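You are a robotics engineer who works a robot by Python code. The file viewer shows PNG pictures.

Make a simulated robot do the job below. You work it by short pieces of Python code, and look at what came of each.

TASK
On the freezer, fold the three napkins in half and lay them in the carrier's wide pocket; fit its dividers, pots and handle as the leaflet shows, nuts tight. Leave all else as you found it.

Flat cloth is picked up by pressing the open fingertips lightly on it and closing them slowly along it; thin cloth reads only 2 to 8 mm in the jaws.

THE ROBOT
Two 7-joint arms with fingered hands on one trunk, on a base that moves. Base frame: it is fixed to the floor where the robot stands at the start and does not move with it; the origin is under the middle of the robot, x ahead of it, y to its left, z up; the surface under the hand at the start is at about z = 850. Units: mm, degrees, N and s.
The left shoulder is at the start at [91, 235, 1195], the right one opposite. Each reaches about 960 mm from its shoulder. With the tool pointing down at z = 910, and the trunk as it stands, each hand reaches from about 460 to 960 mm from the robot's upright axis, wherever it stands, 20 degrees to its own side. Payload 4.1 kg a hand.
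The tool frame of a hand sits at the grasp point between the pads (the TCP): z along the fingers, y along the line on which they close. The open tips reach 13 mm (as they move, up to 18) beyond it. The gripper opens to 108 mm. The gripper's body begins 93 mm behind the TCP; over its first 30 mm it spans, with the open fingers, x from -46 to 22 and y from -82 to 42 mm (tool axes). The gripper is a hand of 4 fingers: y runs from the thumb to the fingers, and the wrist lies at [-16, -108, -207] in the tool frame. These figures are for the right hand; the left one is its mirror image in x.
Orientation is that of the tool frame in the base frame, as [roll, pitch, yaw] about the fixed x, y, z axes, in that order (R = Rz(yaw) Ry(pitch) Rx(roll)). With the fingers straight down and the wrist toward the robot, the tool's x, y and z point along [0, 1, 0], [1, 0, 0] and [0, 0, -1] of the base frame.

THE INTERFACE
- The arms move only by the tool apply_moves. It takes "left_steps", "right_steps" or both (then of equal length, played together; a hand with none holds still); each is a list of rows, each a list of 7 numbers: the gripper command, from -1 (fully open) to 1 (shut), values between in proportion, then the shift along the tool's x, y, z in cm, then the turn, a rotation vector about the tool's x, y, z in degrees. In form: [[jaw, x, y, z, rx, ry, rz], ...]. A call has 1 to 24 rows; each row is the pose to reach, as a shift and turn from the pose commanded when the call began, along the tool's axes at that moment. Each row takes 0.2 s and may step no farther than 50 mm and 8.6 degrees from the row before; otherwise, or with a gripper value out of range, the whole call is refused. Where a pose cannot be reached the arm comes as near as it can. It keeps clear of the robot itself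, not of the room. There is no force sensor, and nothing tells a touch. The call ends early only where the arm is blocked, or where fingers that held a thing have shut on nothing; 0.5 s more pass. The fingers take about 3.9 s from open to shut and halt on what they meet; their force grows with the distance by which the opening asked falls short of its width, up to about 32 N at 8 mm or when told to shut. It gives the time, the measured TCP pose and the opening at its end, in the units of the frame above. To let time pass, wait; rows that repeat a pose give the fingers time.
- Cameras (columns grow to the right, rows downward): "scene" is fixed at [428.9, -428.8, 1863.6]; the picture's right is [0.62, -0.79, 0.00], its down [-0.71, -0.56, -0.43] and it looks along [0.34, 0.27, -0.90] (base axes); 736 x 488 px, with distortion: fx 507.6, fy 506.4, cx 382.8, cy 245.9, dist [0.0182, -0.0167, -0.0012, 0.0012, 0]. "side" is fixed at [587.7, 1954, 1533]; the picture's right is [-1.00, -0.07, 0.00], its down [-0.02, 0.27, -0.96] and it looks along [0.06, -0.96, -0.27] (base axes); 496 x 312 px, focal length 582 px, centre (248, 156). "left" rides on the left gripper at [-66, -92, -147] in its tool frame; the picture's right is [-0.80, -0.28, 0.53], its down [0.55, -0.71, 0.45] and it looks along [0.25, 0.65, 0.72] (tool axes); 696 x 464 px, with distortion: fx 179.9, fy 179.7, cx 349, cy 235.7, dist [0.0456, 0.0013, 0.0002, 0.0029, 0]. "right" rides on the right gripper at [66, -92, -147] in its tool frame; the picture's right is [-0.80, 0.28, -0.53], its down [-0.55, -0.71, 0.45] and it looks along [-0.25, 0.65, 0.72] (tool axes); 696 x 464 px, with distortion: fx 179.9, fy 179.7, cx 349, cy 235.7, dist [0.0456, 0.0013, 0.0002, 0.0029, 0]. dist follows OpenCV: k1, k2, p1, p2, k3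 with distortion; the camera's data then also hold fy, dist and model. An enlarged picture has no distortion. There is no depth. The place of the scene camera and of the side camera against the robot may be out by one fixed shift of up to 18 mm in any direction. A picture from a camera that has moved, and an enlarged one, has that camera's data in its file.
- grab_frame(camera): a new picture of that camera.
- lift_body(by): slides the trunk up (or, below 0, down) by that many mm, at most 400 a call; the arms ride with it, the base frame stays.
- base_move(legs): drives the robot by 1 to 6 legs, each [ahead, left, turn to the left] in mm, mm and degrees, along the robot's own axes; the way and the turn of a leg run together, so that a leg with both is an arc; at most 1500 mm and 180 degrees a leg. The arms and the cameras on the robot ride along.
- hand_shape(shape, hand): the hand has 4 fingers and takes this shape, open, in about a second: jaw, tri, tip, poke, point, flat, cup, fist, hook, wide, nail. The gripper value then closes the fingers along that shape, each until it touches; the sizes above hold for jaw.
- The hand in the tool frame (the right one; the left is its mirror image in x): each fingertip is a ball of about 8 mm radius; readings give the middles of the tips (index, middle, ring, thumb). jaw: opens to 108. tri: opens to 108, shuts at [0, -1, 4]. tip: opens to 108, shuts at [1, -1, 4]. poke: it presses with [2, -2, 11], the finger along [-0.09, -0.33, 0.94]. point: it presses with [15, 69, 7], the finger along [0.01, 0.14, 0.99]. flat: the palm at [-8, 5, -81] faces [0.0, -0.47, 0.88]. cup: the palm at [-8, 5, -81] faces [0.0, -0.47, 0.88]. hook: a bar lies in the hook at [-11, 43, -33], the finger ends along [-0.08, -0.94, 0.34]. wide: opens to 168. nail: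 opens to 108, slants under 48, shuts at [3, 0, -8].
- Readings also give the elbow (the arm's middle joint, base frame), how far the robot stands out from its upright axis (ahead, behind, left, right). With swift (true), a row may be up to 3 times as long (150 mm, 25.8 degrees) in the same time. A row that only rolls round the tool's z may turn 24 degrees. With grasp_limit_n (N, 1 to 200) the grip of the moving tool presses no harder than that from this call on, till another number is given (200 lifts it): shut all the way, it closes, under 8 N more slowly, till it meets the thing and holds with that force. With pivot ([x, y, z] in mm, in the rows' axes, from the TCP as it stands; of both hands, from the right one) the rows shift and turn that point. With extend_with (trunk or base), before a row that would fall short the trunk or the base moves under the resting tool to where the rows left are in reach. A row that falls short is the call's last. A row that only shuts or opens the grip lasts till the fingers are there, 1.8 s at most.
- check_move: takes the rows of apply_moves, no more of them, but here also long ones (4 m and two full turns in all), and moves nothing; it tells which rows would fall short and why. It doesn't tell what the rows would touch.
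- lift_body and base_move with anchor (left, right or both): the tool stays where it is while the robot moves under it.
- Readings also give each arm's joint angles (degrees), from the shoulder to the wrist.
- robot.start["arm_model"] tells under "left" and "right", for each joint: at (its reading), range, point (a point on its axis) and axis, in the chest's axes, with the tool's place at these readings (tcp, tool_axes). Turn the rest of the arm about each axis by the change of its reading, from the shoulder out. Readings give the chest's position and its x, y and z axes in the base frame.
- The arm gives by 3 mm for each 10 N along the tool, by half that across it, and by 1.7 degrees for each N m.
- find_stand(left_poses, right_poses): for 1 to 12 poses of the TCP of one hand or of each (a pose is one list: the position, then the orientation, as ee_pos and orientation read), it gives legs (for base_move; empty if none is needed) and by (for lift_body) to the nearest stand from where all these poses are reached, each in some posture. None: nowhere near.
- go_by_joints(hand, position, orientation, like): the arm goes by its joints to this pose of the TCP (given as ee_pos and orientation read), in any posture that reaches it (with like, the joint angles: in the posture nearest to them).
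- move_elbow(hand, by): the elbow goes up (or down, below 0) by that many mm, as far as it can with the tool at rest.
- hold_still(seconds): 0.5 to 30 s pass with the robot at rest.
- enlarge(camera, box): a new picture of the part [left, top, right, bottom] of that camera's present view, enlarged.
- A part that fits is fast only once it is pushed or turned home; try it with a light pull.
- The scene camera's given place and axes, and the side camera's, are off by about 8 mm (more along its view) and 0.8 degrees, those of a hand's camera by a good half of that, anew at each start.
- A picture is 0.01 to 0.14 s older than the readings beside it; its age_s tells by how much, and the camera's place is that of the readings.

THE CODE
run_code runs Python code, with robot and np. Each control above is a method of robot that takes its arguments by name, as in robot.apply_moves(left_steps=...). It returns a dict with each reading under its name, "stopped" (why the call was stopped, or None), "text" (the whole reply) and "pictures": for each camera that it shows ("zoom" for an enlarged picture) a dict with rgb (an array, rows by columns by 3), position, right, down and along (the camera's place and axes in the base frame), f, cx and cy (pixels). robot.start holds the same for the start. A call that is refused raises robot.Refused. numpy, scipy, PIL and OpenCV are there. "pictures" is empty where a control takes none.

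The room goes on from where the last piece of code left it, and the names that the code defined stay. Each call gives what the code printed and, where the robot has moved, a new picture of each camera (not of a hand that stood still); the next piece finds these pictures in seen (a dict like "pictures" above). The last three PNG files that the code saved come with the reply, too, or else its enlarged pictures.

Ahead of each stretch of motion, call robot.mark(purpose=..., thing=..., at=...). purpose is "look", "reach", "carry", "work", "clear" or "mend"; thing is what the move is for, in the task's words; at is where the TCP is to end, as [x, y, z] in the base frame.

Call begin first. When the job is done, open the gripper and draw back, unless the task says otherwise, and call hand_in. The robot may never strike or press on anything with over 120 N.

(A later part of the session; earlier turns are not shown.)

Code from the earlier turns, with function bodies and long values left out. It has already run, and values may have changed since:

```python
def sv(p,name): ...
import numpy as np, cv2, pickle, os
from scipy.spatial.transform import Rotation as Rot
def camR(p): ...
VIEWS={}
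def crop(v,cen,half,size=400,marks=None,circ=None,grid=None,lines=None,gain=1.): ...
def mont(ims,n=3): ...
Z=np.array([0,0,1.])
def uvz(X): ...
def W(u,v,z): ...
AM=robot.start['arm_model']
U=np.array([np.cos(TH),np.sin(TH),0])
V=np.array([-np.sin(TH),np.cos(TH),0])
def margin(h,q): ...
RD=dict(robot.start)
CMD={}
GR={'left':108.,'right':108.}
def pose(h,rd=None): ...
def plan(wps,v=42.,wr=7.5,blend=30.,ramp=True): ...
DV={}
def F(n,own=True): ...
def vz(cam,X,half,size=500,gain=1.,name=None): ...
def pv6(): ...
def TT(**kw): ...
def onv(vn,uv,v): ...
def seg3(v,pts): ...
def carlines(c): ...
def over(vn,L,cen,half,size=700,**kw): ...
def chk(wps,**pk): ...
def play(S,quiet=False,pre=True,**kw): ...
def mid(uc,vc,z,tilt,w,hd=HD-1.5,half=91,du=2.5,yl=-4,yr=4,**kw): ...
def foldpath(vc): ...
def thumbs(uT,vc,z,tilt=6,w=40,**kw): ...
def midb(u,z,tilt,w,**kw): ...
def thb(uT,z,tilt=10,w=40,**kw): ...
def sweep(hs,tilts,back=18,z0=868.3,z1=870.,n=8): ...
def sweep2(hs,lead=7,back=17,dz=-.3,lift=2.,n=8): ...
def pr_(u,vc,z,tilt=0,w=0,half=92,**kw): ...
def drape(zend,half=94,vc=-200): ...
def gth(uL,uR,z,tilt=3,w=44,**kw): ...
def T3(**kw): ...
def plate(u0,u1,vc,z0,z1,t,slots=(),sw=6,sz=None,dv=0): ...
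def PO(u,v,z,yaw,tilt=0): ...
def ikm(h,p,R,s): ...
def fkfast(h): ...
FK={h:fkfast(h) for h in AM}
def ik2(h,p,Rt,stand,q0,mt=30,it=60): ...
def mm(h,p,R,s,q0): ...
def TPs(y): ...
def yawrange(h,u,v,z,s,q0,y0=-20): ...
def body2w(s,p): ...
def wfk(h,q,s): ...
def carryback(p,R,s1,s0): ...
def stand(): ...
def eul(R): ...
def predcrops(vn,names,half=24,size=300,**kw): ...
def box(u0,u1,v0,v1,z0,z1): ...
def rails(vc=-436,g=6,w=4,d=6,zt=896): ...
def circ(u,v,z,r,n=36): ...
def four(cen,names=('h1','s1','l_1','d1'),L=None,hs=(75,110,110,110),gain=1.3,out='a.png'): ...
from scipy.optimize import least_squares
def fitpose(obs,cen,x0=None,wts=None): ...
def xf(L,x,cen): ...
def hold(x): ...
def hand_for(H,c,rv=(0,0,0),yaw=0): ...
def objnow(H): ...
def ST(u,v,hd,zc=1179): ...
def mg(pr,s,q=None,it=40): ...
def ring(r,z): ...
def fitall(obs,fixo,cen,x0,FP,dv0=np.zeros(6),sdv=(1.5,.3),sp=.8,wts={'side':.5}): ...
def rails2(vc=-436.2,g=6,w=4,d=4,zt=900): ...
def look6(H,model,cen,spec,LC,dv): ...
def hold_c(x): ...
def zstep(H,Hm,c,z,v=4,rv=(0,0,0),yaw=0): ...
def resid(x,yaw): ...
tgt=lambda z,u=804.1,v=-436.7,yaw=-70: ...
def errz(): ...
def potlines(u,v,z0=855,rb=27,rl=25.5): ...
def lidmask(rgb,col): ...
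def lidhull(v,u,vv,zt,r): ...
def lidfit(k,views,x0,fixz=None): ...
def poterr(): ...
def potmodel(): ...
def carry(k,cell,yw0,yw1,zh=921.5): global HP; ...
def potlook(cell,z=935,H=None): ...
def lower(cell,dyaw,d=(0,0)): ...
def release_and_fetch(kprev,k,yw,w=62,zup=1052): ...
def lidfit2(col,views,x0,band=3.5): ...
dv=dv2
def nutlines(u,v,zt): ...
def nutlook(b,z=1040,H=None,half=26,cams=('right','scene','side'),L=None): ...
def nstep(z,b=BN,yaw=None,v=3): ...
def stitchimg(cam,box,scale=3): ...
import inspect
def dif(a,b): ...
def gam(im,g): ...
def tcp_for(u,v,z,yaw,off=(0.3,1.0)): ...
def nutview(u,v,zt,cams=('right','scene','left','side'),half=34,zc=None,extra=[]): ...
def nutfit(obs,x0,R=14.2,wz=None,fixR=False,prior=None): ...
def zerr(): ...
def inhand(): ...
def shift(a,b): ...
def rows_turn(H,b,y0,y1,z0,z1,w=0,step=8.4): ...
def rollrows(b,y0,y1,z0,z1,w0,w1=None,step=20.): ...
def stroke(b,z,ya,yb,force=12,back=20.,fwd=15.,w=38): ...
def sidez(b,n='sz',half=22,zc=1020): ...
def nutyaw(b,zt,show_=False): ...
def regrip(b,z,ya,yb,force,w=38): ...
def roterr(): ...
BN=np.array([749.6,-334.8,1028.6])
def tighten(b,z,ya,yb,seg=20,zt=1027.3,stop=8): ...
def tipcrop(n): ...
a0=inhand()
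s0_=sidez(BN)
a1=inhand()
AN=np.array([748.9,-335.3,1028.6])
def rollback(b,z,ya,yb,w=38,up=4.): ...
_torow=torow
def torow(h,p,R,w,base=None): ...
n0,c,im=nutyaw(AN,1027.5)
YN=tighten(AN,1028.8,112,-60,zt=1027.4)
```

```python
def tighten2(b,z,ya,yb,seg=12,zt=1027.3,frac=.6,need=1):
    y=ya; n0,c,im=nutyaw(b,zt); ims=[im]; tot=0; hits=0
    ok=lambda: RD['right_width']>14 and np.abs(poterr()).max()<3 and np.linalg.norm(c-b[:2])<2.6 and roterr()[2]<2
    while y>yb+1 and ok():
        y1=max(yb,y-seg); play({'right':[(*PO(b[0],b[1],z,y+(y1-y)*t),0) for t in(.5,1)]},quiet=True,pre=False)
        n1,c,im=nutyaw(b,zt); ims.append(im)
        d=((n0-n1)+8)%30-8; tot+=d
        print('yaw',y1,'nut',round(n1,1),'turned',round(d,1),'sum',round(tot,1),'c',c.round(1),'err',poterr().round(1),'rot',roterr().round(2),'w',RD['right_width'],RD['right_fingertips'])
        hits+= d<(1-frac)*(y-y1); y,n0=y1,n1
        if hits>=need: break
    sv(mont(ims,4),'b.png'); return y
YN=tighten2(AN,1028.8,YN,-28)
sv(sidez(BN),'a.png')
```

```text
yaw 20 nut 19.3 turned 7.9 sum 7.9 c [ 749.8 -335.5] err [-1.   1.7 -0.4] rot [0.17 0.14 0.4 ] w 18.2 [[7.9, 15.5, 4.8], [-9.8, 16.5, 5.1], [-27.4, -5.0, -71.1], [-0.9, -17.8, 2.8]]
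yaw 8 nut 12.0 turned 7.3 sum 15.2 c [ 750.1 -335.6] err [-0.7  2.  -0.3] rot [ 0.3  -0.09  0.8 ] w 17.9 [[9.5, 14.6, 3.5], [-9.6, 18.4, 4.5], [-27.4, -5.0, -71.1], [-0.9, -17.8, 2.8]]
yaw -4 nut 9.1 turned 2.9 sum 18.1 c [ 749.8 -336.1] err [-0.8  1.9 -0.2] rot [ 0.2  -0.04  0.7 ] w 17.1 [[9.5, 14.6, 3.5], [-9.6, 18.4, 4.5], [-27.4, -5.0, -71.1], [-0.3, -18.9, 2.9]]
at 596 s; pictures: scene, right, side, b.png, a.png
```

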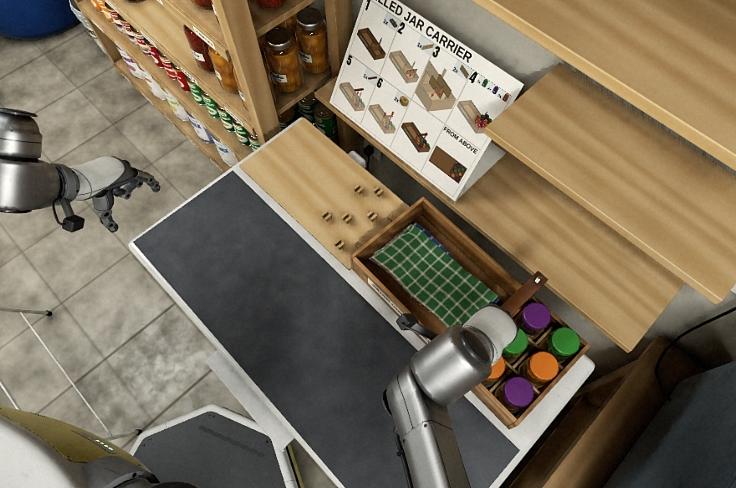

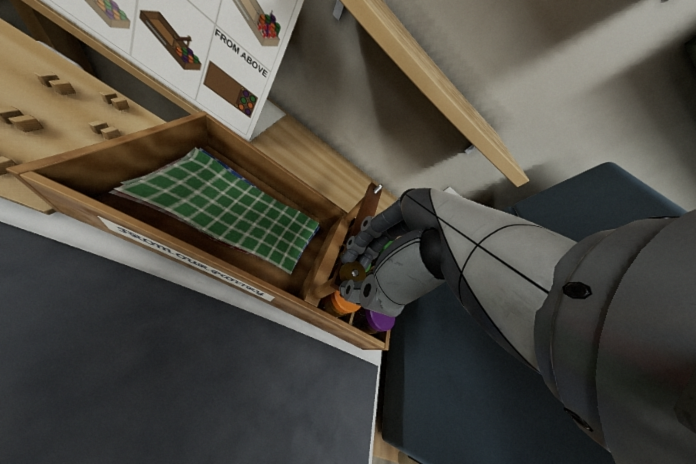

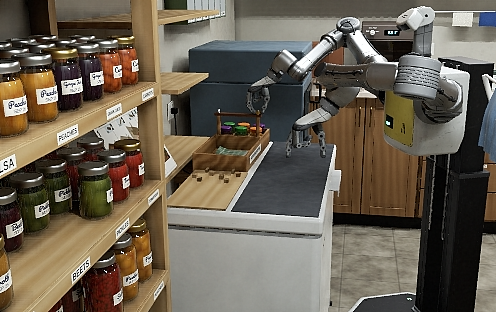

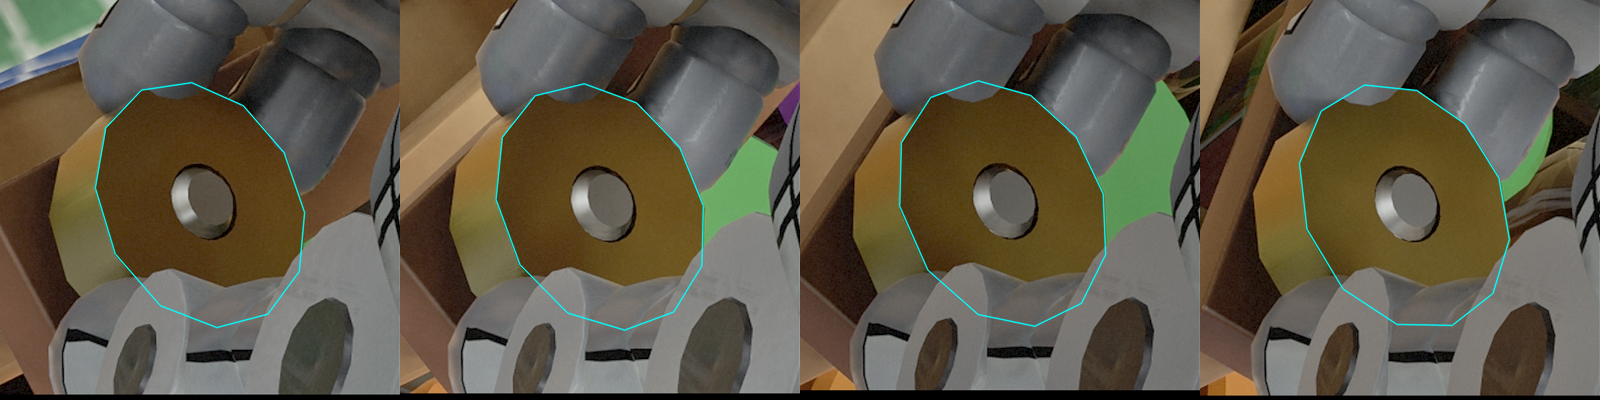

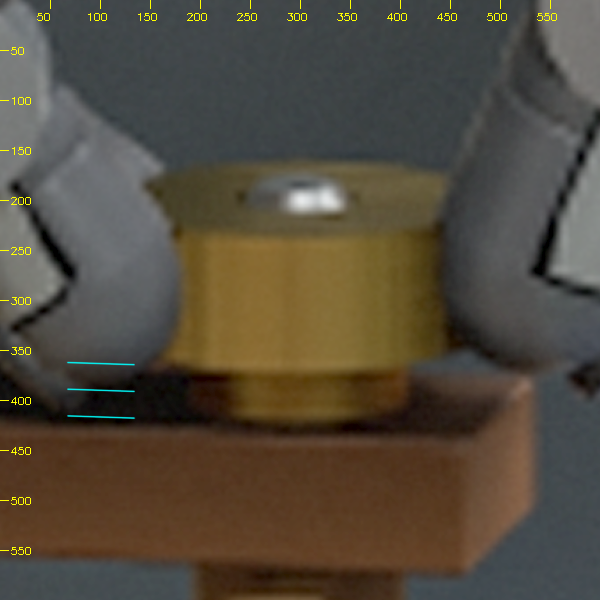

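```python
AN2=AN+[-0.4,0.8,0]
play({'right':[(*PO(AN2[0],AN2[1],1028.6,YN),0)]*2},pre=False,grasp_limit_n=200)
YN=tighten2(AN2,1028.6,YN,-52,frac=.75)
sv(sidez(BN),'a.png')
```

```text
t 597.1 rows 2
right uvz [ 747.25 -332.99 1028.1 ] err [-1.25  1.51 -0.5 ] rot [0.11 0.09 0.8 ] w 16.7 q [30, 117, -44, 134, 60, -51, 82] [[9.7, 13.3, 3.3], [-15.3, 14.1, 3.0], [-27.4, -5.0, -71.1], [-0.1, -16.0, 2.1]]
yaw -16 nut 1.1 turned 7.1 sum 7.1 c [ 749.7 -336.1] err [-0.9  1.2 -0.3] rot [ 0.33 -0.24  1.1 ] w 16.3 [[11.1, 14.6, 3.2], [-13.7, 15.0, 2.4], [-27.4, -5.0, -71.1], [-0.1, -16.0, 2.1]]
yaw -28 nut 20.7 turned 10.4 sum 17.5 c [ 749.5 -336.4] err [-0.   2.5 -0.2] rot [ 0.08 -0.42  1.3 ] w 16.7 [[9.3, 14.2, 2.7], [-14.0, 15.0, 3.4], [-27.4, -5.0, -71.1], [-0.1, -16.0, 2.1]]
yaw -40 nut 8.5 turned 12.2 sum 29.7 c [ 750.9 -332.7] err [ 1.3  1.7 -0.3] rot [-0.   -0.14  0.7 ] w 16.3 [[8.3, 11.2, 3.1], [-15.1, 18.0, 4.2], [-27.4, -5.0, -71.1], [-0.7, -15.9, 2.2]]
at 600 s; pictures: scene, right, side, b.png, a.png
```

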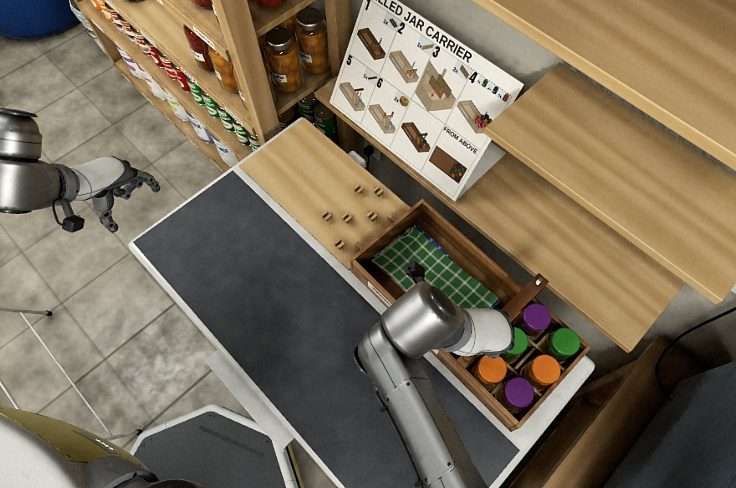

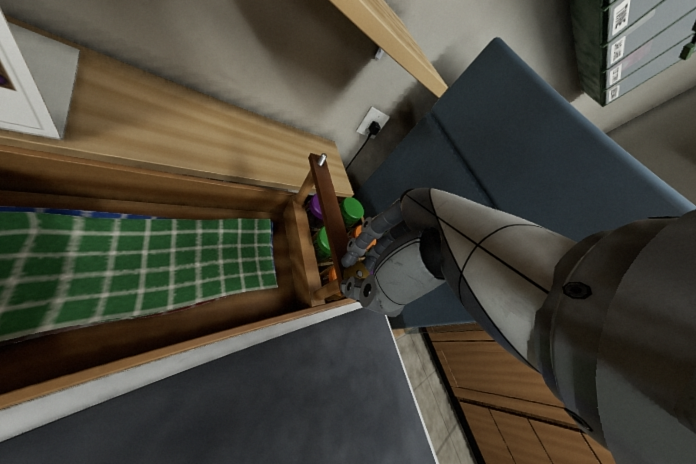

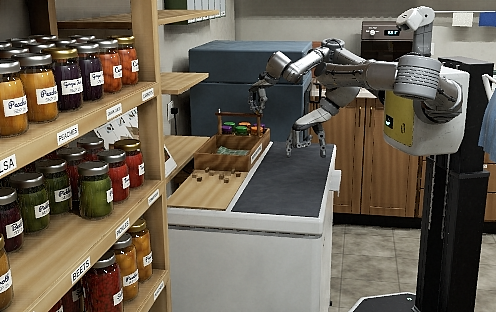

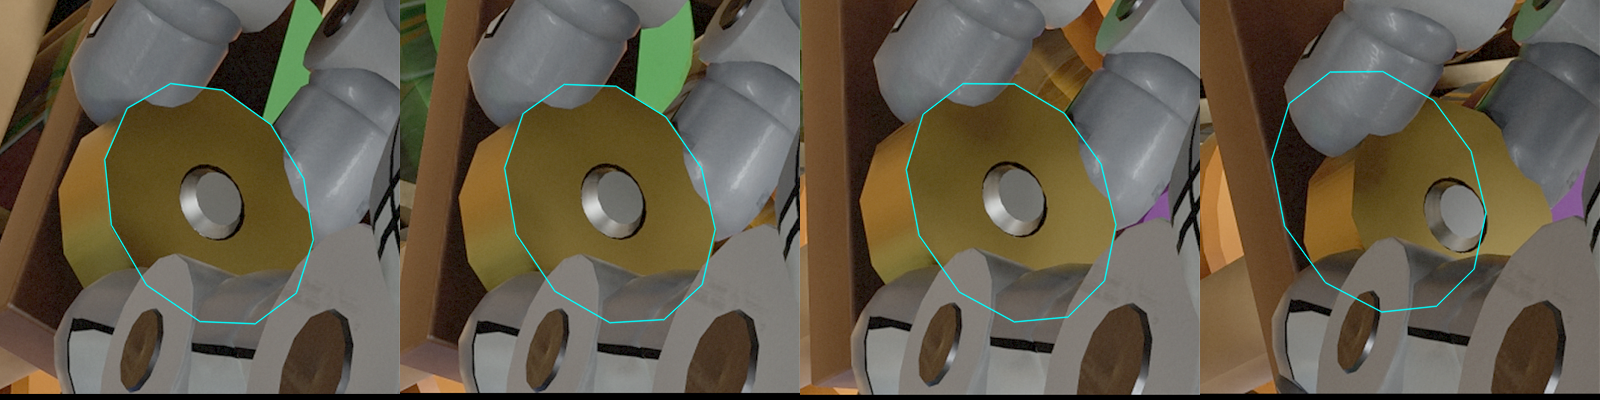

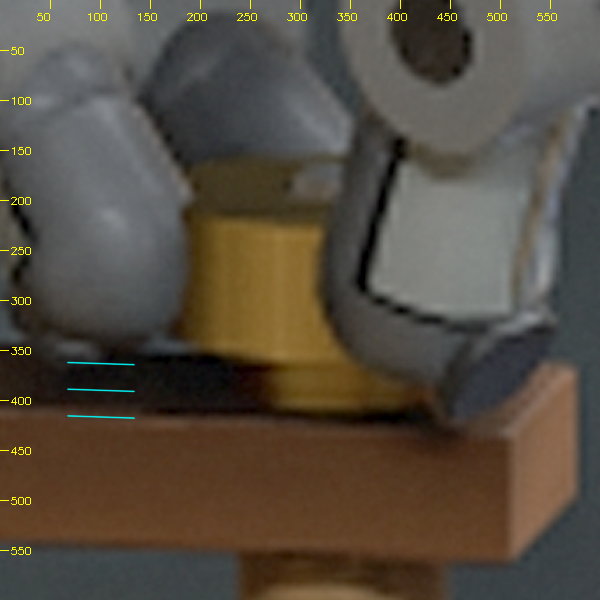

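```python
def nutfind(b,zt):
    best=None
    vz('right',W(b[0],b[1],zt),26,size=600,name='ny2',gain=1.8); DV['ny2']=dv
    return crop(F('ny2'),(300,300),300,600,grid=50)
i0=nutfind((746,-339),1027.3)
robot.mark(purpose='clear',thing='nut',at=list(map(float,CMD['right'][0]+[0,0,40])))
r=play({'right':[(*CMD['right'],44)]},pre=False)
i1=nutfind((746,-339),1027.3)
n0,c,im=nutyaw(np.array([746,-339.]),1027.3); print(n0,c)
sv(np.hstack([i0,i1,cv2.resize(im,(600,600))]),'a.png'); sv(sidez(BN,half=30),'b.png')
```

```text
t 601.8 rows 1
right uvz [ 748.28 -334.88 1028.2 ] err [-0.22 -0.38 -0.4 ] rot [0.  0.  0.1] w 44.8 q [36, 100, -37, 134, 62, -94, 112] [[9.5, 29.6, 4.2], [-10.4, 29.0, 3.4], [-27.3, -8.7, -59.8], [-1.7, -30.9, 3.2]]
18.291819600998963 [ 747.63 -341.2 ]
at 602 s; pictures: scene, right, side, a.png, b.png
```

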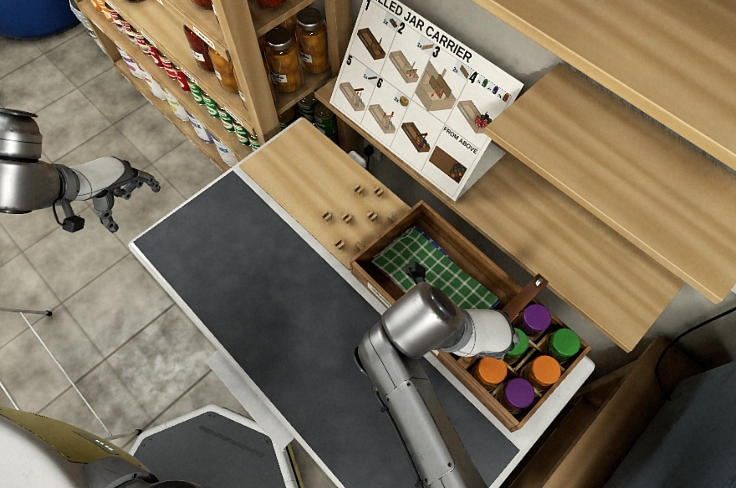

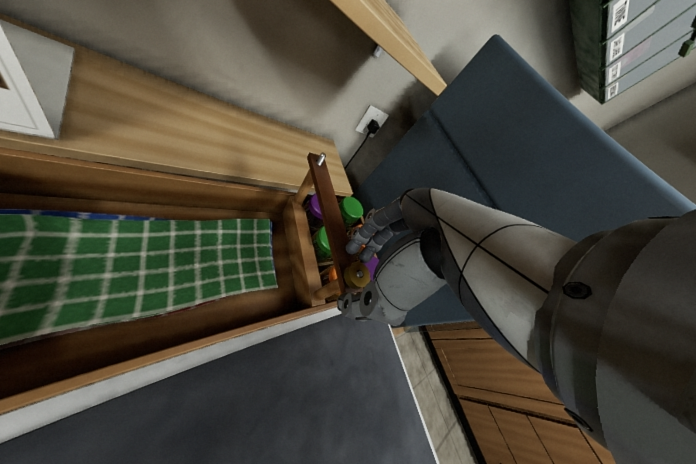

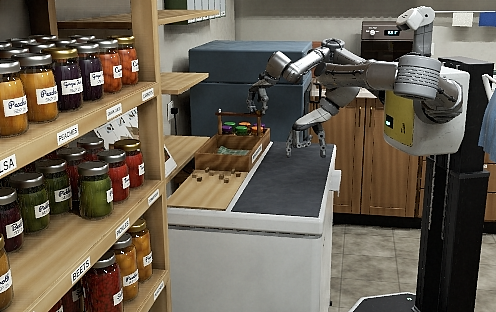

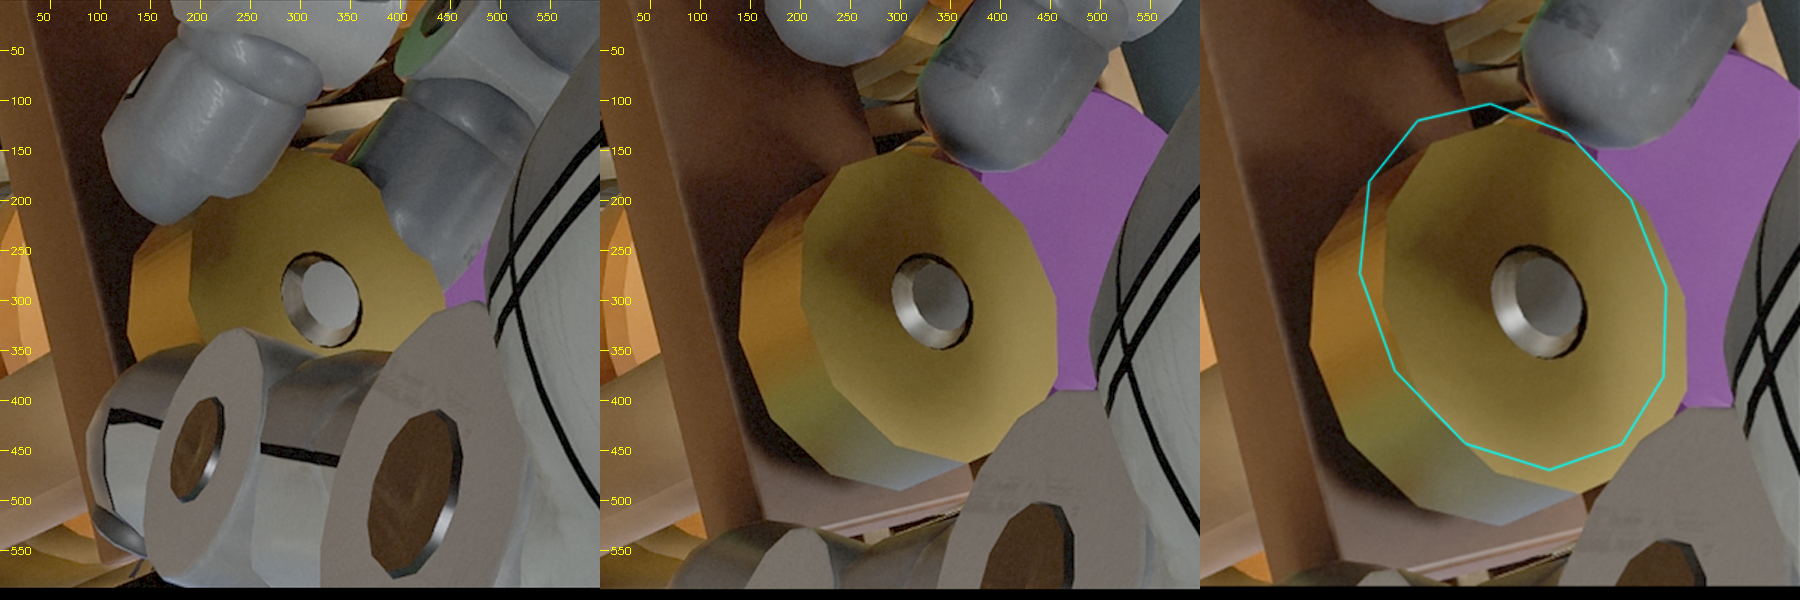

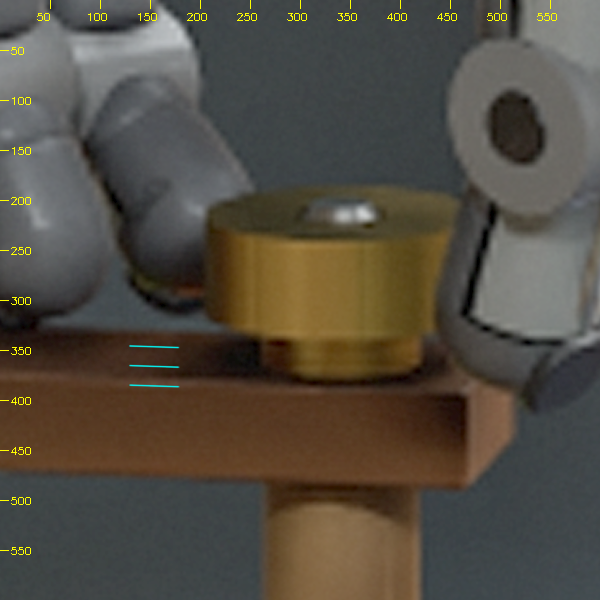

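```python
def jpts(h,q,st):
    Rb=Rot.from_euler('z',st[2],degrees=True).as_matrix(); a,b,pts,ax=FK[h](np.array(q,float))
    return np.array([uvz(Rb@(p+[4.6,0,0])+[st[0],st[1],st[3]]) for p in list(pts)+[a]])
np.set_printoptions(precision=0,suppress=True)
st=stand(); qn=np.array(RD['right_joint angles'],float); ql=np.array(RD['left_joint angles'],float)
print(jpts('right',qn,st),uvz(RD['right_elbow'])); print(jpts('left',ql,st),uvz(RD['left_elbow'])); print(AM['left']['range'])
rng=np.random.default_rng(0); rg=np.array(AM['right']['range'])
for D in (340,400):
  for yaw in (-30,-60,-90):
    st2=(*st[:3],st[3]-D); sols=[]
    for k in range(10):
        q,e=ik2('right',*PO(320,-560,15,yaw),st2,rg[:,0]+(rg[:,1]-rg[:,0])*rng.uniform(.15,.85,7),mt=25,it=70)
        if e<1.5: sols.append(q)
    for q in sorted(sols,key=lambda q:jpts('right',q,st2)[3][0])[:4]: print(D,yaw,q,round(margin('right',q)),'elbow',jpts('right',q,st2)[3])
```

```text
[[ 216. -173. 1172.]
 [ 256. -235. 1177.]
 [ 307. -335. 1200.]
 [ 454. -555. 1253.]
 [ 519. -467. 1239.]
 [ 648. -272. 1238.]
 [ 674. -293. 1195.]
 [ 743. -329. 1032.]] [ 456. -561. 1252.]
[[  87.  132. 1172.]
 [  81.  202. 1195.]
 [ 106.  309. 1229.]
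 [ 195.  550. 1310.]
 [ 284.  485. 1306.]
 [ 377.  281. 1240.]
 [ 409.  288. 1197.]
 [ 488.  289. 1034.]] [ 201.  545. 1309.]
[[-66.0, 170.0], [-23.0, 147.0], [-147.0, 147.0], [2.0, 144.0], [-164.0, 164.0], [-115.0, 115.0], [-172.0, 172.0]]
340 -30 [-30.   5.  32.  63.  49.  -9. -23.] 28 elbow [  98. -343.  490.]
340 -30 [-23.  -1.  54.  64.  57. -21. -48.] 22 elbow [ 123. -306.  472.]
340 -30 [ -34.   27.   -1.   44. -144.  -13. -153.] 19 elbow [ 129. -465.  539.]
340 -30 [-22.   1.  57.  40. -67.  21.  70.] 24 elbow [ 136. -315.  470.]
340 -60 [-33.  22. -11.  48. -58. -26. 150.] 22 elbow [ 114. -430.  521.]
340 -60 [-33.  22. -11.  48. -58. -26. 151.] 21 elbow [ 114. -432.  522.]
340 -60 [ -6.  -9.  80.  62.  11. -16.  -8.] 14 elbow [ 201. -229.  451.]
340 -60 [   5.   -4.  125.   48. -119.   25.   86.] 19 elbow [ 260. -231.  449.]
340 -90 [-21.  -1.  38.  52. -47. -32. 111.] 22 elbow [ 142. -290.  465.]
340 -90 [-18.  -4.  46.  52. -50. -30. 106.] 19 elbow [ 153. -274.  460.]
340 -90 [ 14.  -3. 120.  52. -47.  -9.  37.] 20 elbow [ 321. -215.  456.]
340 -90 [ 17.  -0. 126.  54. -33. -10.  17.] 21 elbow [ 342. -220.  461.]
400 -30 [-31.  -4.  45.  80.  39. -24. -24.] 19 elbow [  70. -294.  431.]
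400 -30 [-42.  35. -17.  59. -90. -19. 168.] 4 elbow [  99. -509.  531.]
400 -30 [-42.  35. -17.  59. -90. -19. 168.] 4 elbow [  99. -509.  531.]
400 -30 [-43.  38. -11.  79. 143.  22. -67.] 21 elbow [ 104. -523.  544.]
400 -60 [-37.   2.  22.  70. -38. -22.  92.] 25 elbow [  52. -333.  449.]
400 -60 [-40.  36. -28.  69. -38. -40. 149.] 23 elbow [ 108. -504.  522.]
400 -60 [-40.  36. -28.  69. -38. -41. 149.] 23 elbow [ 109. -505.  522.]
400 -60 [-40.  38. -12.  81. 161.  42. -60.] 3 elbow [ 120. -519.  532.]
400 -90 [-35.   7.  13.  73. -29. -49. 115.] 30 elbow [  73. -351.  443.]
400 -90 [ -29.   -4.   50.   83.  163.   45. -109.] 1 elbow [  82. -297.  426.]
400 -90 [-30.  -1.  28.  72. -33. -45. 103.] 22 elbow [  85. -301.  426.]
400 -90 [-37.  33. -24.  76. -13. -58. 149.] 23 elbow [ 118. -486.  500.]
at 602 s; pictures: none, as the robot has not moved
```

```python
def simpath(h,wps,st,q,mt=25,every=3):
    S=plan(wps)[h]; out=[]
    for i,(p,R,w) in enumerate(S):
        q,e=ik2(h,p,R,st,q,mt=mt,it=12); J=jpts(h,q,st)
        if i%every==0 or i==len(S)-1: print(i,uvz(p),q,round(margin(h,q)),round(e,1),'elb',J[3],'wr',J[5])
    return q
for ya in (-30,-60):
    wps=[dict(right=(*PO(746,-338,1072,-40),44),b=20),dict(right=(*PO(520,-560,1040,-40),44),b=100),dict(right=(*PO(320,-680,900,ya),44),b=100),dict(right=(*PO(305,-575,470,ya),44))]
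    print('yaw',ya); q=simpath('right',wps,st,qn); print(chk(wps))
wl=[dict(left=(CMD['left'][0]+[0,0,340],CMD['left'][1],GR['left']))]
simpath('left',wl,st,ql,every=2); print(chk(wl))
```

```text
yaw -30
0 [ 747. -336. 1049.] [ 35. 101. -34. 132.  65. -94. 109.] 12 0.1 elb [ 451. -556. 1258.] wr [ 654. -279. 1256.]
3 [ 667. -416. 1061.] [ 32. 133. -49. 142.  67. -62. 111.] 2 0.3 elb [ 315. -535. 1409.] wr [ 574. -359. 1268.]
6 [ 579. -502. 1048.] [ 78. 146. -96. 143.  59. -67.  92.] 1 41.1 elb [ 180. -579. 1323.] wr [ 500. -470. 1261.]
9 [ 486. -579. 1013.] [  27.  146. -105.  137.  -17.  -10.  156.] 1 117.7 elb [ 252. -505. 1449.] wr [ 415. -503. 1155.]
12 [ 393. -636.  951.] [  53.  146. -132.  125.  -45.   -2.  157.] 1 138.6 elb [ 187. -550. 1384.] wr [ 359. -552. 1099.]
15 [ 324. -664.  855.] [  75.  146. -146.  115.  -65.    1.  154.] 1 179.6 elb [ 165. -580. 1310.] wr [ 360. -572. 1041.]
18 [ 314. -639.  732.] [  46.  122. -146.  116.  -65.  -61.  171.] 1 266.9 elb [ 324. -583. 1324.] wr [ 322. -561.  992.]
21 [ 310. -610.  612.] [-65.  67. -25.  95. -62. -35. 167.] 1 5.3 elb [ 142. -617. 1139.] wr [ 212. -568.  818.]
24 [ 306. -580.  489.] [-54.  39. -12.  75. -79. -18. 157.] 12 0.2 elb [  57. -534.  994.] wr [ 204. -539.  696.]
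25 [ 305. -575.  470.] [-52.  34.  -6.  71. -88. -13. 159.] 13 0.4 elb [  48. -511.  969.] wr [ 204. -534.  677.]
right hand would fall short: row 2, 3, 4 (row 2: joint 1, 4 at its end (1 is at the shoulder); short by 135.0 mm and 0.0 degrees; another posture of the arm reaches the last pose; with extend_with the robot looks for a place from which the rows are in reach)
False
yaw -60
0 [ 747. -336. 1049.] [ 35. 101. -34. 132.  65. -94. 109.] 12 0.1 elb [ 451. -556. 1258.] wr [ 654. -279. 1256.]
3 [ 667. -416. 1061.] [ 32. 133. -49. 142.  67. -62. 111.] 2 0.3 elb [ 315. -535. 1409.] wr [ 574. -359. 1268.]
6 [ 579. -502. 1048.] [ 78. 146. -96. 143.  59. -67.  92.] 1 41.1 elb [ 180. -579. 1323.] wr [ 500. -470. 1261.]
9 [ 486. -579. 1013.] [  22.  146. -103.  139.  -11.  -13.  157.] 1 116.7 elb [ 265. -498. 1456.] wr [ 415. -496. 1155.]
12 [ 393. -636.  951.] [  37.  146. -128.  133.  -26.  -19.  163.] 1 81.5 elb [ 217. -523. 1427.] wr [ 340. -544. 1116.]
15 [ 324. -664.  855.] [  54.  146. -146.  124.  -34.  -29.  170.] 1 77.2 elb [ 178. -551. 1379.] wr [ 304. -573. 1069.]
18 [ 314. -639.  732.] [   6.  106. -126.  119.  -37.  -60.  171.] 1 109.6 elb [ 378. -592. 1254.] wr [ 256. -553.  945.]
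21 [ 310. -610.  612.] [-61.  68. -31. 106. -28. -52. 162.] 5 0.3 elb [ 155. -619. 1128.] wr [ 242. -524.  819.]
24 [ 306. -580.  489.] [-48.  47. -32.  86. -33. -47. 152.] 18 0.0 elb [ 107. -561.  997.] wr [ 238. -494.  696.]
25 [ 305. -575.  470.] [-47.  44. -31.  82. -34. -45. 151.] 19 0.0 elb [ 102. -547.  978.] wr [ 237. -489.  677.]
right hand would fall short: row 2, 3, 4 (row 2: joint 1, 4 at its end (1 is at the shoulder); short by 135.0 mm and 0.0 degrees; another posture of the arm reaches the last pose; with extend_with the robot looks for a place from which the rows are in reach)
False
0 [ 495.  284. 1051.] [  97.   72.  -79.  127. -107.   70. -108.] 17 0.0 elb [ 201.  546. 1318.] wr [ 386.  276. 1258.]
2 [ 495.  284. 1126.] [ 103.   74.  -75.  123.  -96.   74. -115.] 21 0.0 elb [ 184.  539. 1348.] wr [ 385.  276. 1332.]
4 [ 495.  284. 1200.] [ 109.   75.  -72.  116.  -88.   79. -121.] 28 0.0 elb [ 175.  530. 1373.] wr [ 385.  276. 1407.]
6 [ 495.  284. 1277.] [ 115.   73.  -70.  107.  -82.   85. -128.] 30 0.0 elb [ 174.  516. 1398.] wr [ 385.  276. 1484.]
8 [ 495.  284. 1352.] [ 121.   71.  -69.   96.  -78.   92. -134.] 23 0.0 elb [ 179.  498. 1423.] wr [ 385.  276. 1559.]
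9 [ 495.  284. 1370.] [ 123.   70.  -70.   93.  -78.   93. -135.] 22 0.0 elb [ 179.  491. 1431.] wr [ 385.  276. 1577.]
True
at 602 s; pictures: scene, side
```

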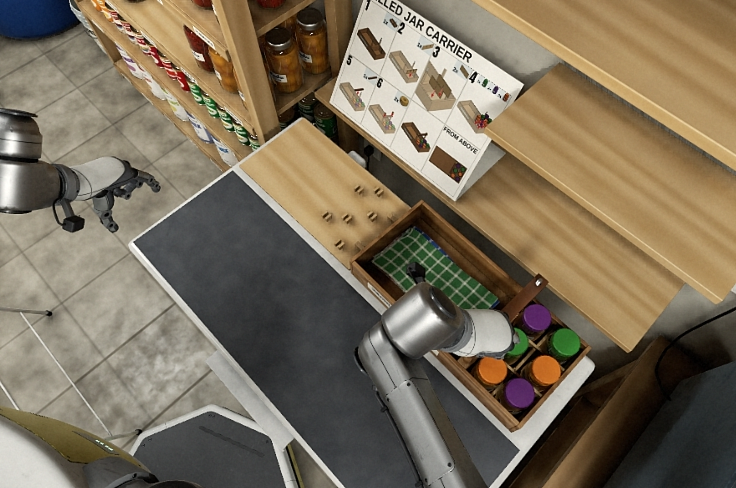

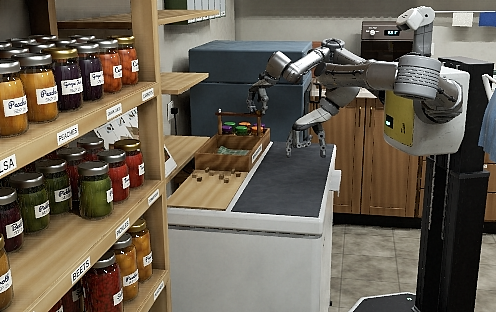

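```python
def full(cam,name):
    p=dict(robot.grab_frame(camera=cam)['pictures'][cam]); p['cam']=cam
    if cam in('left','right'): p['tp'],p['tR']=pose(cam)
    VIEWS[name]=p; DV[name]=dv if cam=='right' else None; return p
full('right','fr'); full('side','fd'); full('scene','fs')
print('cab rear top',TT(fr=(497,36),fd=(189.5,50.7)))
X,_=TT(fr=(497,36),fd=(189.5,50.7))
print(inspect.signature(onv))
def ray_v(vn,uv,v0):
    f=F(vn); d=camR(f).T@np.array([(uv[0]-f['cx'])/f['f'],(uv[1]-f['cy'])/f['f'],1]); t=(v0-f['position']@V)/(d@V); return uvz(f['position']+t*d)
print('cab front top',ray_v('fd',(302,53),X[1]),'door',ray_v('fd',(309,60),X[1]))
print('freezer front right top',ray_v('fd',(334,146),-525),'low',ray_v('fd',(330,300),-525))
qa=np.array([35,101,-34,132,65,-94,109.]); qf=np.array([-35,24,-12,58,-55,-28,150.])
for t in np.linspace(0,1,11):
    q=qa+(qf-qa)*t; J=jpts('right',q,st); a,b,_,_=FK['right'](q); print(round(t,1),q,'tcp',J[7],'wr',J[5],'elb',J[3])
```

```text
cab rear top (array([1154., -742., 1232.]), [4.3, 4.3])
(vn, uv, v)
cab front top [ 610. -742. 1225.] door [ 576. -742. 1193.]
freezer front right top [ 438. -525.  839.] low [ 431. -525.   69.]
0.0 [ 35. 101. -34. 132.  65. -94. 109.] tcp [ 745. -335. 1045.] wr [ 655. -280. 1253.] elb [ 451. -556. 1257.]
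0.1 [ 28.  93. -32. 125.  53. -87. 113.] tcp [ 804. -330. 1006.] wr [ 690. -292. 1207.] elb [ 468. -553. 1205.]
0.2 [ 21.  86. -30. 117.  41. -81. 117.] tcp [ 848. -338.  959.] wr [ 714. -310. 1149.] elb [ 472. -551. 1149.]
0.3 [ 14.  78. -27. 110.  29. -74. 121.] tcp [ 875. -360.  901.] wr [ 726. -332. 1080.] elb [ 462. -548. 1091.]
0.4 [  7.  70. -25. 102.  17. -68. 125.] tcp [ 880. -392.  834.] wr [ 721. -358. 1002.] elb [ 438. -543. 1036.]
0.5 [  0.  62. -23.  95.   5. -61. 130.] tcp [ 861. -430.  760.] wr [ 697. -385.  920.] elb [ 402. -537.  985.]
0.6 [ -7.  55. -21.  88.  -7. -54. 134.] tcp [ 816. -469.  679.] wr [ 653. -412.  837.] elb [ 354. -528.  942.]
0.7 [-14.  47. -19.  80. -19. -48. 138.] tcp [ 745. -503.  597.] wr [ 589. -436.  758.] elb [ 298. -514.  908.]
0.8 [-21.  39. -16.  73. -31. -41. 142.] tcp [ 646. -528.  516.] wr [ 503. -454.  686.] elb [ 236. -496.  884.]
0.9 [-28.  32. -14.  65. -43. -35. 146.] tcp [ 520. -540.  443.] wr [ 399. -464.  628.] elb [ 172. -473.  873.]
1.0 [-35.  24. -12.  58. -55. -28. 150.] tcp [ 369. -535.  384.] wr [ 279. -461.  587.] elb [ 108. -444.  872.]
at 602 s; pictures: none, as the robot has not moved
```

```python
from scipy.optimize import minimize
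from scipy.interpolate import CubicSpline
BOX=[([410,-530,-50],[960,360,850]),([725,-500,800],[955,-30,945]),([730,-362,900],[940,-322,1030]),([570,-1400,-50],[1200,-740,1235]),([450,-740,-50],[1200,-530,850]),([1000,-600,800],[1300,400,1450])]
BL=np.array([b[0] for b in BOX],float); BH=np.array([b[1] for b in BOX],float)
MUm=np.array([U,V,Z]).T
def fkw(q,st,h='right'):
    Rb=Rot.from_euler('z',st[2],degrees=True).as_matrix(); a,b,pts,ax=FK[h](np.array(q,float)); o=np.array([st[0],st[1],st[3]])
    return Rb@(a+[4.6,0,0])+o,Rb@b,(np.array(pts)+[4.6,0,0])@Rb.T+o
def spheres(q,st):
    p,R,P=fkw(q,st); S=[(P[2]+(P[3]-P[2])*t,62) for t in(.5,1)]+[(P[4]+(P[5]-P[4])*t,58) for t in(0,.5,1)]+[(P[6],55),(p+R@[-12,-10,-100],55),(p+R@[0,25,-30],32),(p+R@[0,-30,-30],30),(p+R@[66,-92,-147],35)]
    return np.array([s[0] for s in S])@MUm,np.array([s[1] for s in S],float)
def clear(q,st):
    C,r=spheres(q,st); d=np.maximum(BL[None]-C[:,None],C[:,None]-BH[None]); dist=np.linalg.norm(np.maximum(d,0),axis=2)+np.minimum(d.max(2),0)
    return dist-r[:,None]
def selfclear(q,st):
    C,r=spheres(q,st); Rb=Rot.from_euler('z',st[2],degrees=True).as_matrix(); X=(C@MUm.T-[st[0],st[1],0])@Rb
    o=[]
    for lo,hi in (([-200,-170,st[3]-300],[170,170,st[3]+120]),([-280,-130,0],[-20,130,1400]),([-290,-260,0],[290,260,300])):
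        d=np.maximum(np.array(lo)-X,X-np.array(hi)); o.append(np.linalg.norm(np.maximum(d,0),axis=1)+np.minimum(d.max(1),0)-r)
    return np.array(o)
def jplan(qa,qf,st,K=3,N=22,want=70,init=None):
    tk=np.linspace(0,1,K+2); ts=np.linspace(0,1,N); mid=rg.mean(1); hw=(rg[:,1]-rg[:,0])/2
    def path(x,ts=ts): return CubicSpline(tk,np.vstack([qa,x.reshape(K,7),qf]),bc_type='natural')(ts)
    wn=np.minimum(want,15+400*np.minimum(ts,1-ts))
    def res(x):
        Q=path(x); o=[np.diff(Q,axis=0).ravel()*.5]; Ps=np.array([fkw(q,st)[0] for q in Q]); o.append(np.diff(Ps,axis=0).ravel()*.05)
        for q,w_ in zip(Q,wn):
            o.append(np.maximum(0,w_-clear(q,st)).ravel()*.8); o.append(np.maximum(0,40-selfclear(q,st)).ravel()*.5); o.append(np.maximum(0,14-(hw-abs(q-mid)))*2)
        return np.concatenate(o)
    x0=(init if init is not None else qa+(qf-qa)*tk[1:-1,None]).ravel()
    s=least_squares(res,x0,max_nfev=40); return (lambda t:path(s.x,t)),s.cost
qf,e=ik2('right',*PO(305,-570,430,-55),st,qf,mt=25,it=80); print(qf,e)
import time; t0=time.time()
init=np.array([[5,110,-35,132,40,-75,118],[-35,100,-30,125,0,-60,130],[-52,65,-25,100,-35,-45,145.]])
pth,c=jplan(qa,qf,st,init=init); print(c,time.time()-t0)
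for q in pth(np.linspace(0,1,13)):
    J=jpts('right',q,st); print(q,'tcp',J[7],'elb',J[3],'clear',round(clear(q,st).min()),round(selfclear(q,st).min()),round(margin('right',q)),'z',np.round(100*(MUm.T@fkw(q,st)[1][:,2])))
```

```text
[-45.  28. -14.  70. -47. -31. 139.] 0.00538670767548226
670.0665933543055 11.927027940750122
[ 35. 101. -34. 132.  65. -94. 109.] tcp [ 745. -335. 1045.] elb [ 451. -556. 1257.] clear 12 248 12 z [  -1.    1. -100.]
[ 27. 110. -37. 129.  47. -95. 116.] tcp [ 772. -447. 1090.] elb [ 415. -562. 1299.] clear 65 242 15 z [ 22. -28. -93.]
[ 18. 118. -42. 128.  28. -97. 123.] tcp [ 769. -531. 1136.] elb [ 391. -555. 1339.] clear 114 231 16 z [ 35. -58. -74.]
[  5. 124. -49. 128.   9. -99. 129.] tcp [ 741. -584. 1139.] elb [ 385. -539. 1371.] clear 68 219 16 z [ 38. -79. -49.]
[ -12.  128.  -60.  129.   -9. -101.  134.] tcp [ 673. -626. 1081.] elb [ 399. -522. 1384.] clear 107 212 14 z [ 38. -86. -33.]
[ -30.  128.  -71.  131.  -25. -101.  138.] tcp [ 560. -666. 1006.] elb [ 419. -518. 1371.] clear 71 214 13 z [ 34. -88. -35.]
[-44. 123. -78. 129. -36. -99. 140.] tcp [ 430. -699.  945.] elb [ 417. -540. 1338.] clear 82 227 15 z [ 19. -87. -46.]
[-51. 112. -77. 123. -40. -92. 141.] tcp [ 328. -720.  871.] elb [ 376. -582. 1290.] clear 73 242 15 z [  2. -81. -58.]
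[-52.  97. -70. 113. -40. -82. 142.] tcp [ 268. -715.  764.] elb [ 307. -619. 1224.] clear 122 248 14 z [-10. -70. -71.]
[-51.  79. -59. 102. -39. -70. 141.] tcp [ 259. -679.  644.] elb [ 230. -628. 1142.] clear 126 235 15 z [-15. -53. -84.]
[-49.  62. -45.  91. -40. -57. 141.] tcp [ 285. -630.  547.] elb [ 161. -604. 1059.] clear 91 203 17 z [-13. -33. -94.]
[-47.  45. -30.  80. -43. -44. 140.] tcp [ 313. -593.  481.] elb [ 104. -552.  984.] clear 63 158 19 z [ -6. -15. -99.]
[-45.  28. -14.  70. -47. -31. 139.] tcp [ 305. -570.  430.] elb [  61. -478.  924.] clear 69 102 21 z [  -0.   -0. -100.]
at 602 s; pictures: none, as the robot has not moved
```

```python
def jrows(pth,st,p_a,R_a,p_b,R_b,w,vmax=42.,wmax=7.6,ramp=True):
    ts=np.linspace(0,1,400); PR=[fkw(q,st)[:2] for q in pth(ts)]
    P=np.array([a[0] for a in PR]); Rr=Rot.from_matrix(np.array([a[1] for a in PR]))
    P=P+(p_a-P[0])*(1-ts)[:,None]+(p_b-P[-1])*ts[:,None]
    ra=(Rot.from_matrix(R_a)*Rr[0].inv()).as_rotvec(); rb=(Rot.from_matrix(R_b)*Rr[-1].inv()).as_rotvec()
    Rr=Rot.from_rotvec(ra*(1-ts)[:,None]+rb*ts[:,None])*Rr
    c=np.maximum(np.linalg.norm(np.diff(P,axis=0),axis=1)/vmax,np.degrees((Rr[:-1].inv()*Rr[1:]).magnitude())/wmax); C=np.r_[0,np.cumsum(c)]
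    n=int(np.ceil(C[-1]+1)); s=np.ones(n); s[0]=s[-1]=.5; idx=np.clip(np.searchsorted(C,np.cumsum(s)/s.sum()*C[-1]-1e-9),0,399); idx[-1]=399
    return [(P[i],Rr[int(i)].as_matrix(),w) for i in idx],ts[idx]
p0,R0_=CMD['right']
lift=[(p0+[0,0,8],R0_,44),(p0+[0,0,26],R0_,44)]
S,tt=jrows(pth,st,p0+[0,0,26],R0_,*PO(305,-570,430,-55),44)
SOUT=lift+S; print(len(SOUT))
idx=np.unique(np.linspace(0,len(SOUT)-1,24).round().astype(int))
print(robot.check_move(right_steps=[torow('right',*SOUT[i]) for i in idx])['text'])
print(np.array([uvz(s[0]) for s in SOUT]))
```

```text
38
every row is in reach
right fingertips at the last pose, as now bent (base frame): [[260.0, -625.0, 425.0], [242.0, -634.0, 425.0], [210.0, -609.0, 489.0], [221.0, -578.0, 426.0]]
[[ 749. -334. 1037.]
 [ 749. -334. 1055.]
 [ 754. -352. 1060.]
 [ 764. -388. 1072.]
 [ 772. -424. 1088.]
 [ 775. -455. 1103.]
 [ 776. -486. 1120.]
 [ 775. -513. 1135.]
 [ 770. -538. 1147.]
 [ 762. -558. 1153.]
 [ 749. -578. 1150.]
 [ 734. -592. 1139.]
 [ 712. -607. 1119.]
 [ 686. -621. 1096.]
 [ 658. -633. 1073.]
 [ 625. -645. 1050.]
 [ 589. -657. 1027.]
 [ 554. -668. 1008.]
 [ 519. -678.  991.]
 [ 483. -687.  974.]
 [ 445. -696.  957.]
 [ 409. -704.  938.]
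 [ 374. -712.  914.]
 [ 342. -718.  888.]
 [ 315. -721.  857.]
 [ 292. -721.  823.]
 [ 275. -718.  785.]
 [ 264. -711.  745.]
 [ 259. -701.  708.]
 [ 258. -688.  668.]
 [ 262. -672.  630.]
 [ 270. -654.  593.]
 [ 282. -634.  558.]
 [ 297. -615.  523.]
 [ 309. -599.  494.]
 [ 316. -586.  465.]
 [ 311. -575.  441.]
 [ 305. -570.  430.]]
at 602 s; pictures: scene, side
```

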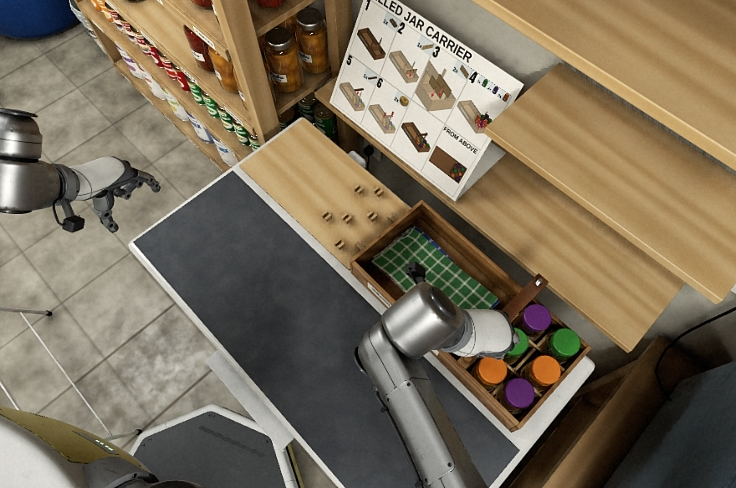

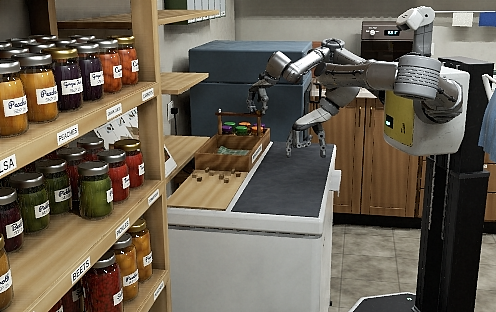

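```python
v=F('fs'); im=v['rgb'].copy()
L=[seg3(v,np.array([[1154,-742,1232],[880,-742,1229],[610,-742,1225.]])),seg3(v,np.array([[1154,-742,1232],[1154,-742,700.]]))]
print(L)
a=crop(v,(620,380),120,720,lines=L,grid=20,gain=1.8)
v=F('fr'); L=[seg3(v,np.array([[1154,-742,1232],[1000,-742,1232],[880,-742,1229],[750,-742,1229],[610,-742,1225.]])),seg3(v,np.array([[1154,-742,1232],[1154,-742,1000],[1154,-742,700.]]))]
b_=crop(v,(500,232),232,720,lines=L,gain=1.8); sv(np.hstack([a,b_]),'a.png')
```

```text
[array([[933., 300.],
       [846., 459.],
       [729., 665.]]), array([[933., 300.],
       [703., 380.]])]
at 602 s; pictures: a.png
```

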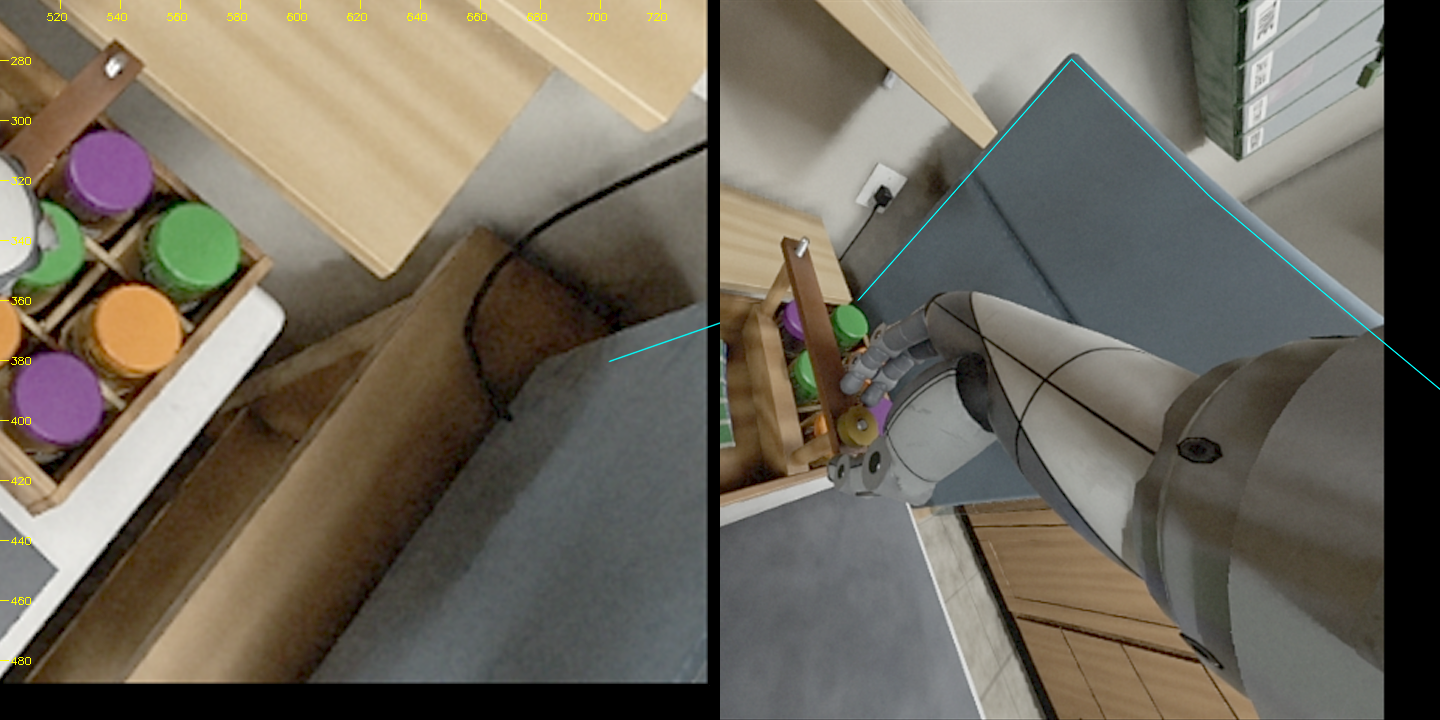

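```python
def rayd(vn,uv):
    f=F(vn); 
    if f.get('dist') is not None:
        K=np.array([[f['f'],0,f['cx']],[0,f.get('fy',f['f']),f['cy']],[0,0,1]]); xy=cv2.undistortPoints(np.array([[uv]],float),K,np.array(f['dist'],float))[0,0]
    else: xy=np.array([(uv[0]-f['cx'])/f['f'],(uv[1]-f['cy'])/f['f']])
    return uvz(f['position']),MUm.T@(camR(f).T@np.r_[xy,1])
np.set_printoptions(precision=1,suppress=True)
for vn,uv in (('fs',(684,379)),('fs',(735,361)),('fd',(189.5,52)),('fd',(190.5,130)),('fr',(497,36)),('fr',(400,140))):
    o,d=rayd(vn,uv); print(vn,[ (round(v0),round(o[0]+(v0-o[1])/d[1]*d[0]),round(o[2]+(v0-o[1])/d[1]*d[2])) for v0 in(-680,-700,-720,-740,-760)])
```

```text
fs [(-680, 1067, 805), (-700, 1106, 735), (-720, 1146, 665), (-740, 1185, 596), (-760, 1225, 526)]
fs [(-680, 1065, 971), (-700, 1105, 913), (-720, 1144, 854), (-740, 1183, 795), (-760, 1222, 736)]
fd [(-680, 1138, 1229), (-700, 1144, 1226), (-720, 1150, 1224), (-740, 1156, 1222), (-760, 1162, 1220)]
fd [(-680, 1146, 848), (-700, 1152, 843), (-720, 1158, 838), (-740, 1164, 833), (-760, 1170, 828)]
fr [(-680, 1100, 1229), (-700, 1117, 1231), (-720, 1134, 1233), (-740, 1150, 1236), (-760, 1167, 1238)]
fr [(-680, 1114, 993), (-700, 1131, 985), (-720, 1148, 977), (-740, 1165, 969), (-760, 1183, 961)]
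at 602 s; pictures: none, as the robot has not moved
```

```python
robot.mark(purpose='mend',thing='nut',at=list(map(float,W(305,-570,430))))
play({'right':SOUT[:24]}); q=np.array(RD['right_joint angles']); print(uvz(RD['right_elbow']),pth(np.array([tt[21]]))[0],clear(q,stand()).min())
assert uvz(RD['right_elbow'])[2]>1100
play({'right':SOUT[24:]}); q=np.array(RD['right_joint angles']); print(uvz(RD['right_elbow']),clear(q,stand()).min())
z=vz('right',W(320,-560,10),260,size=900,name='f1',gain=1.3); DV['f1']=dv; sv(crop(z,(450,450),450,900,grid=50),'a.png')
```

```text
t 607.2 rows 24
right uvz [ 342.  -719.   887.2] err [ 0.1 -1.3 -0.5] rot [-0.2  0.  -0. ] w 44.8 q [-26, 114, -103, 125, -42, -94, 140] [[9.5, 29.6, 4.2], [-10.4, 29.0, 3.4], [-27.3, -8.7, -59.8], [-1.7, -30.9, 3.2]]
[ 377.6 -582.9 1303. ] [-50.3 114.  -77.9 124.2 -39.8 -93.5 141.3] 72.28302648460213
t 610.3 rows 14
right uvz [ 306.  -571.6  429.4] err [ 1.  -1.6 -0.6] rot [-0.  -0.   0.1] w 44.8 q [-34, 51, -55, 72, -37, -48, 171] [[9.5, 29.6, 4.2], [-10.4, 29.0, 3.4], [-27.3, -8.7, -59.8], [-1.7, -30.9, 3.2]]
[ 179.9 -562.9  960. ] 68.8538910061855
at 610 s; pictures: scene, right, side, a.png
```

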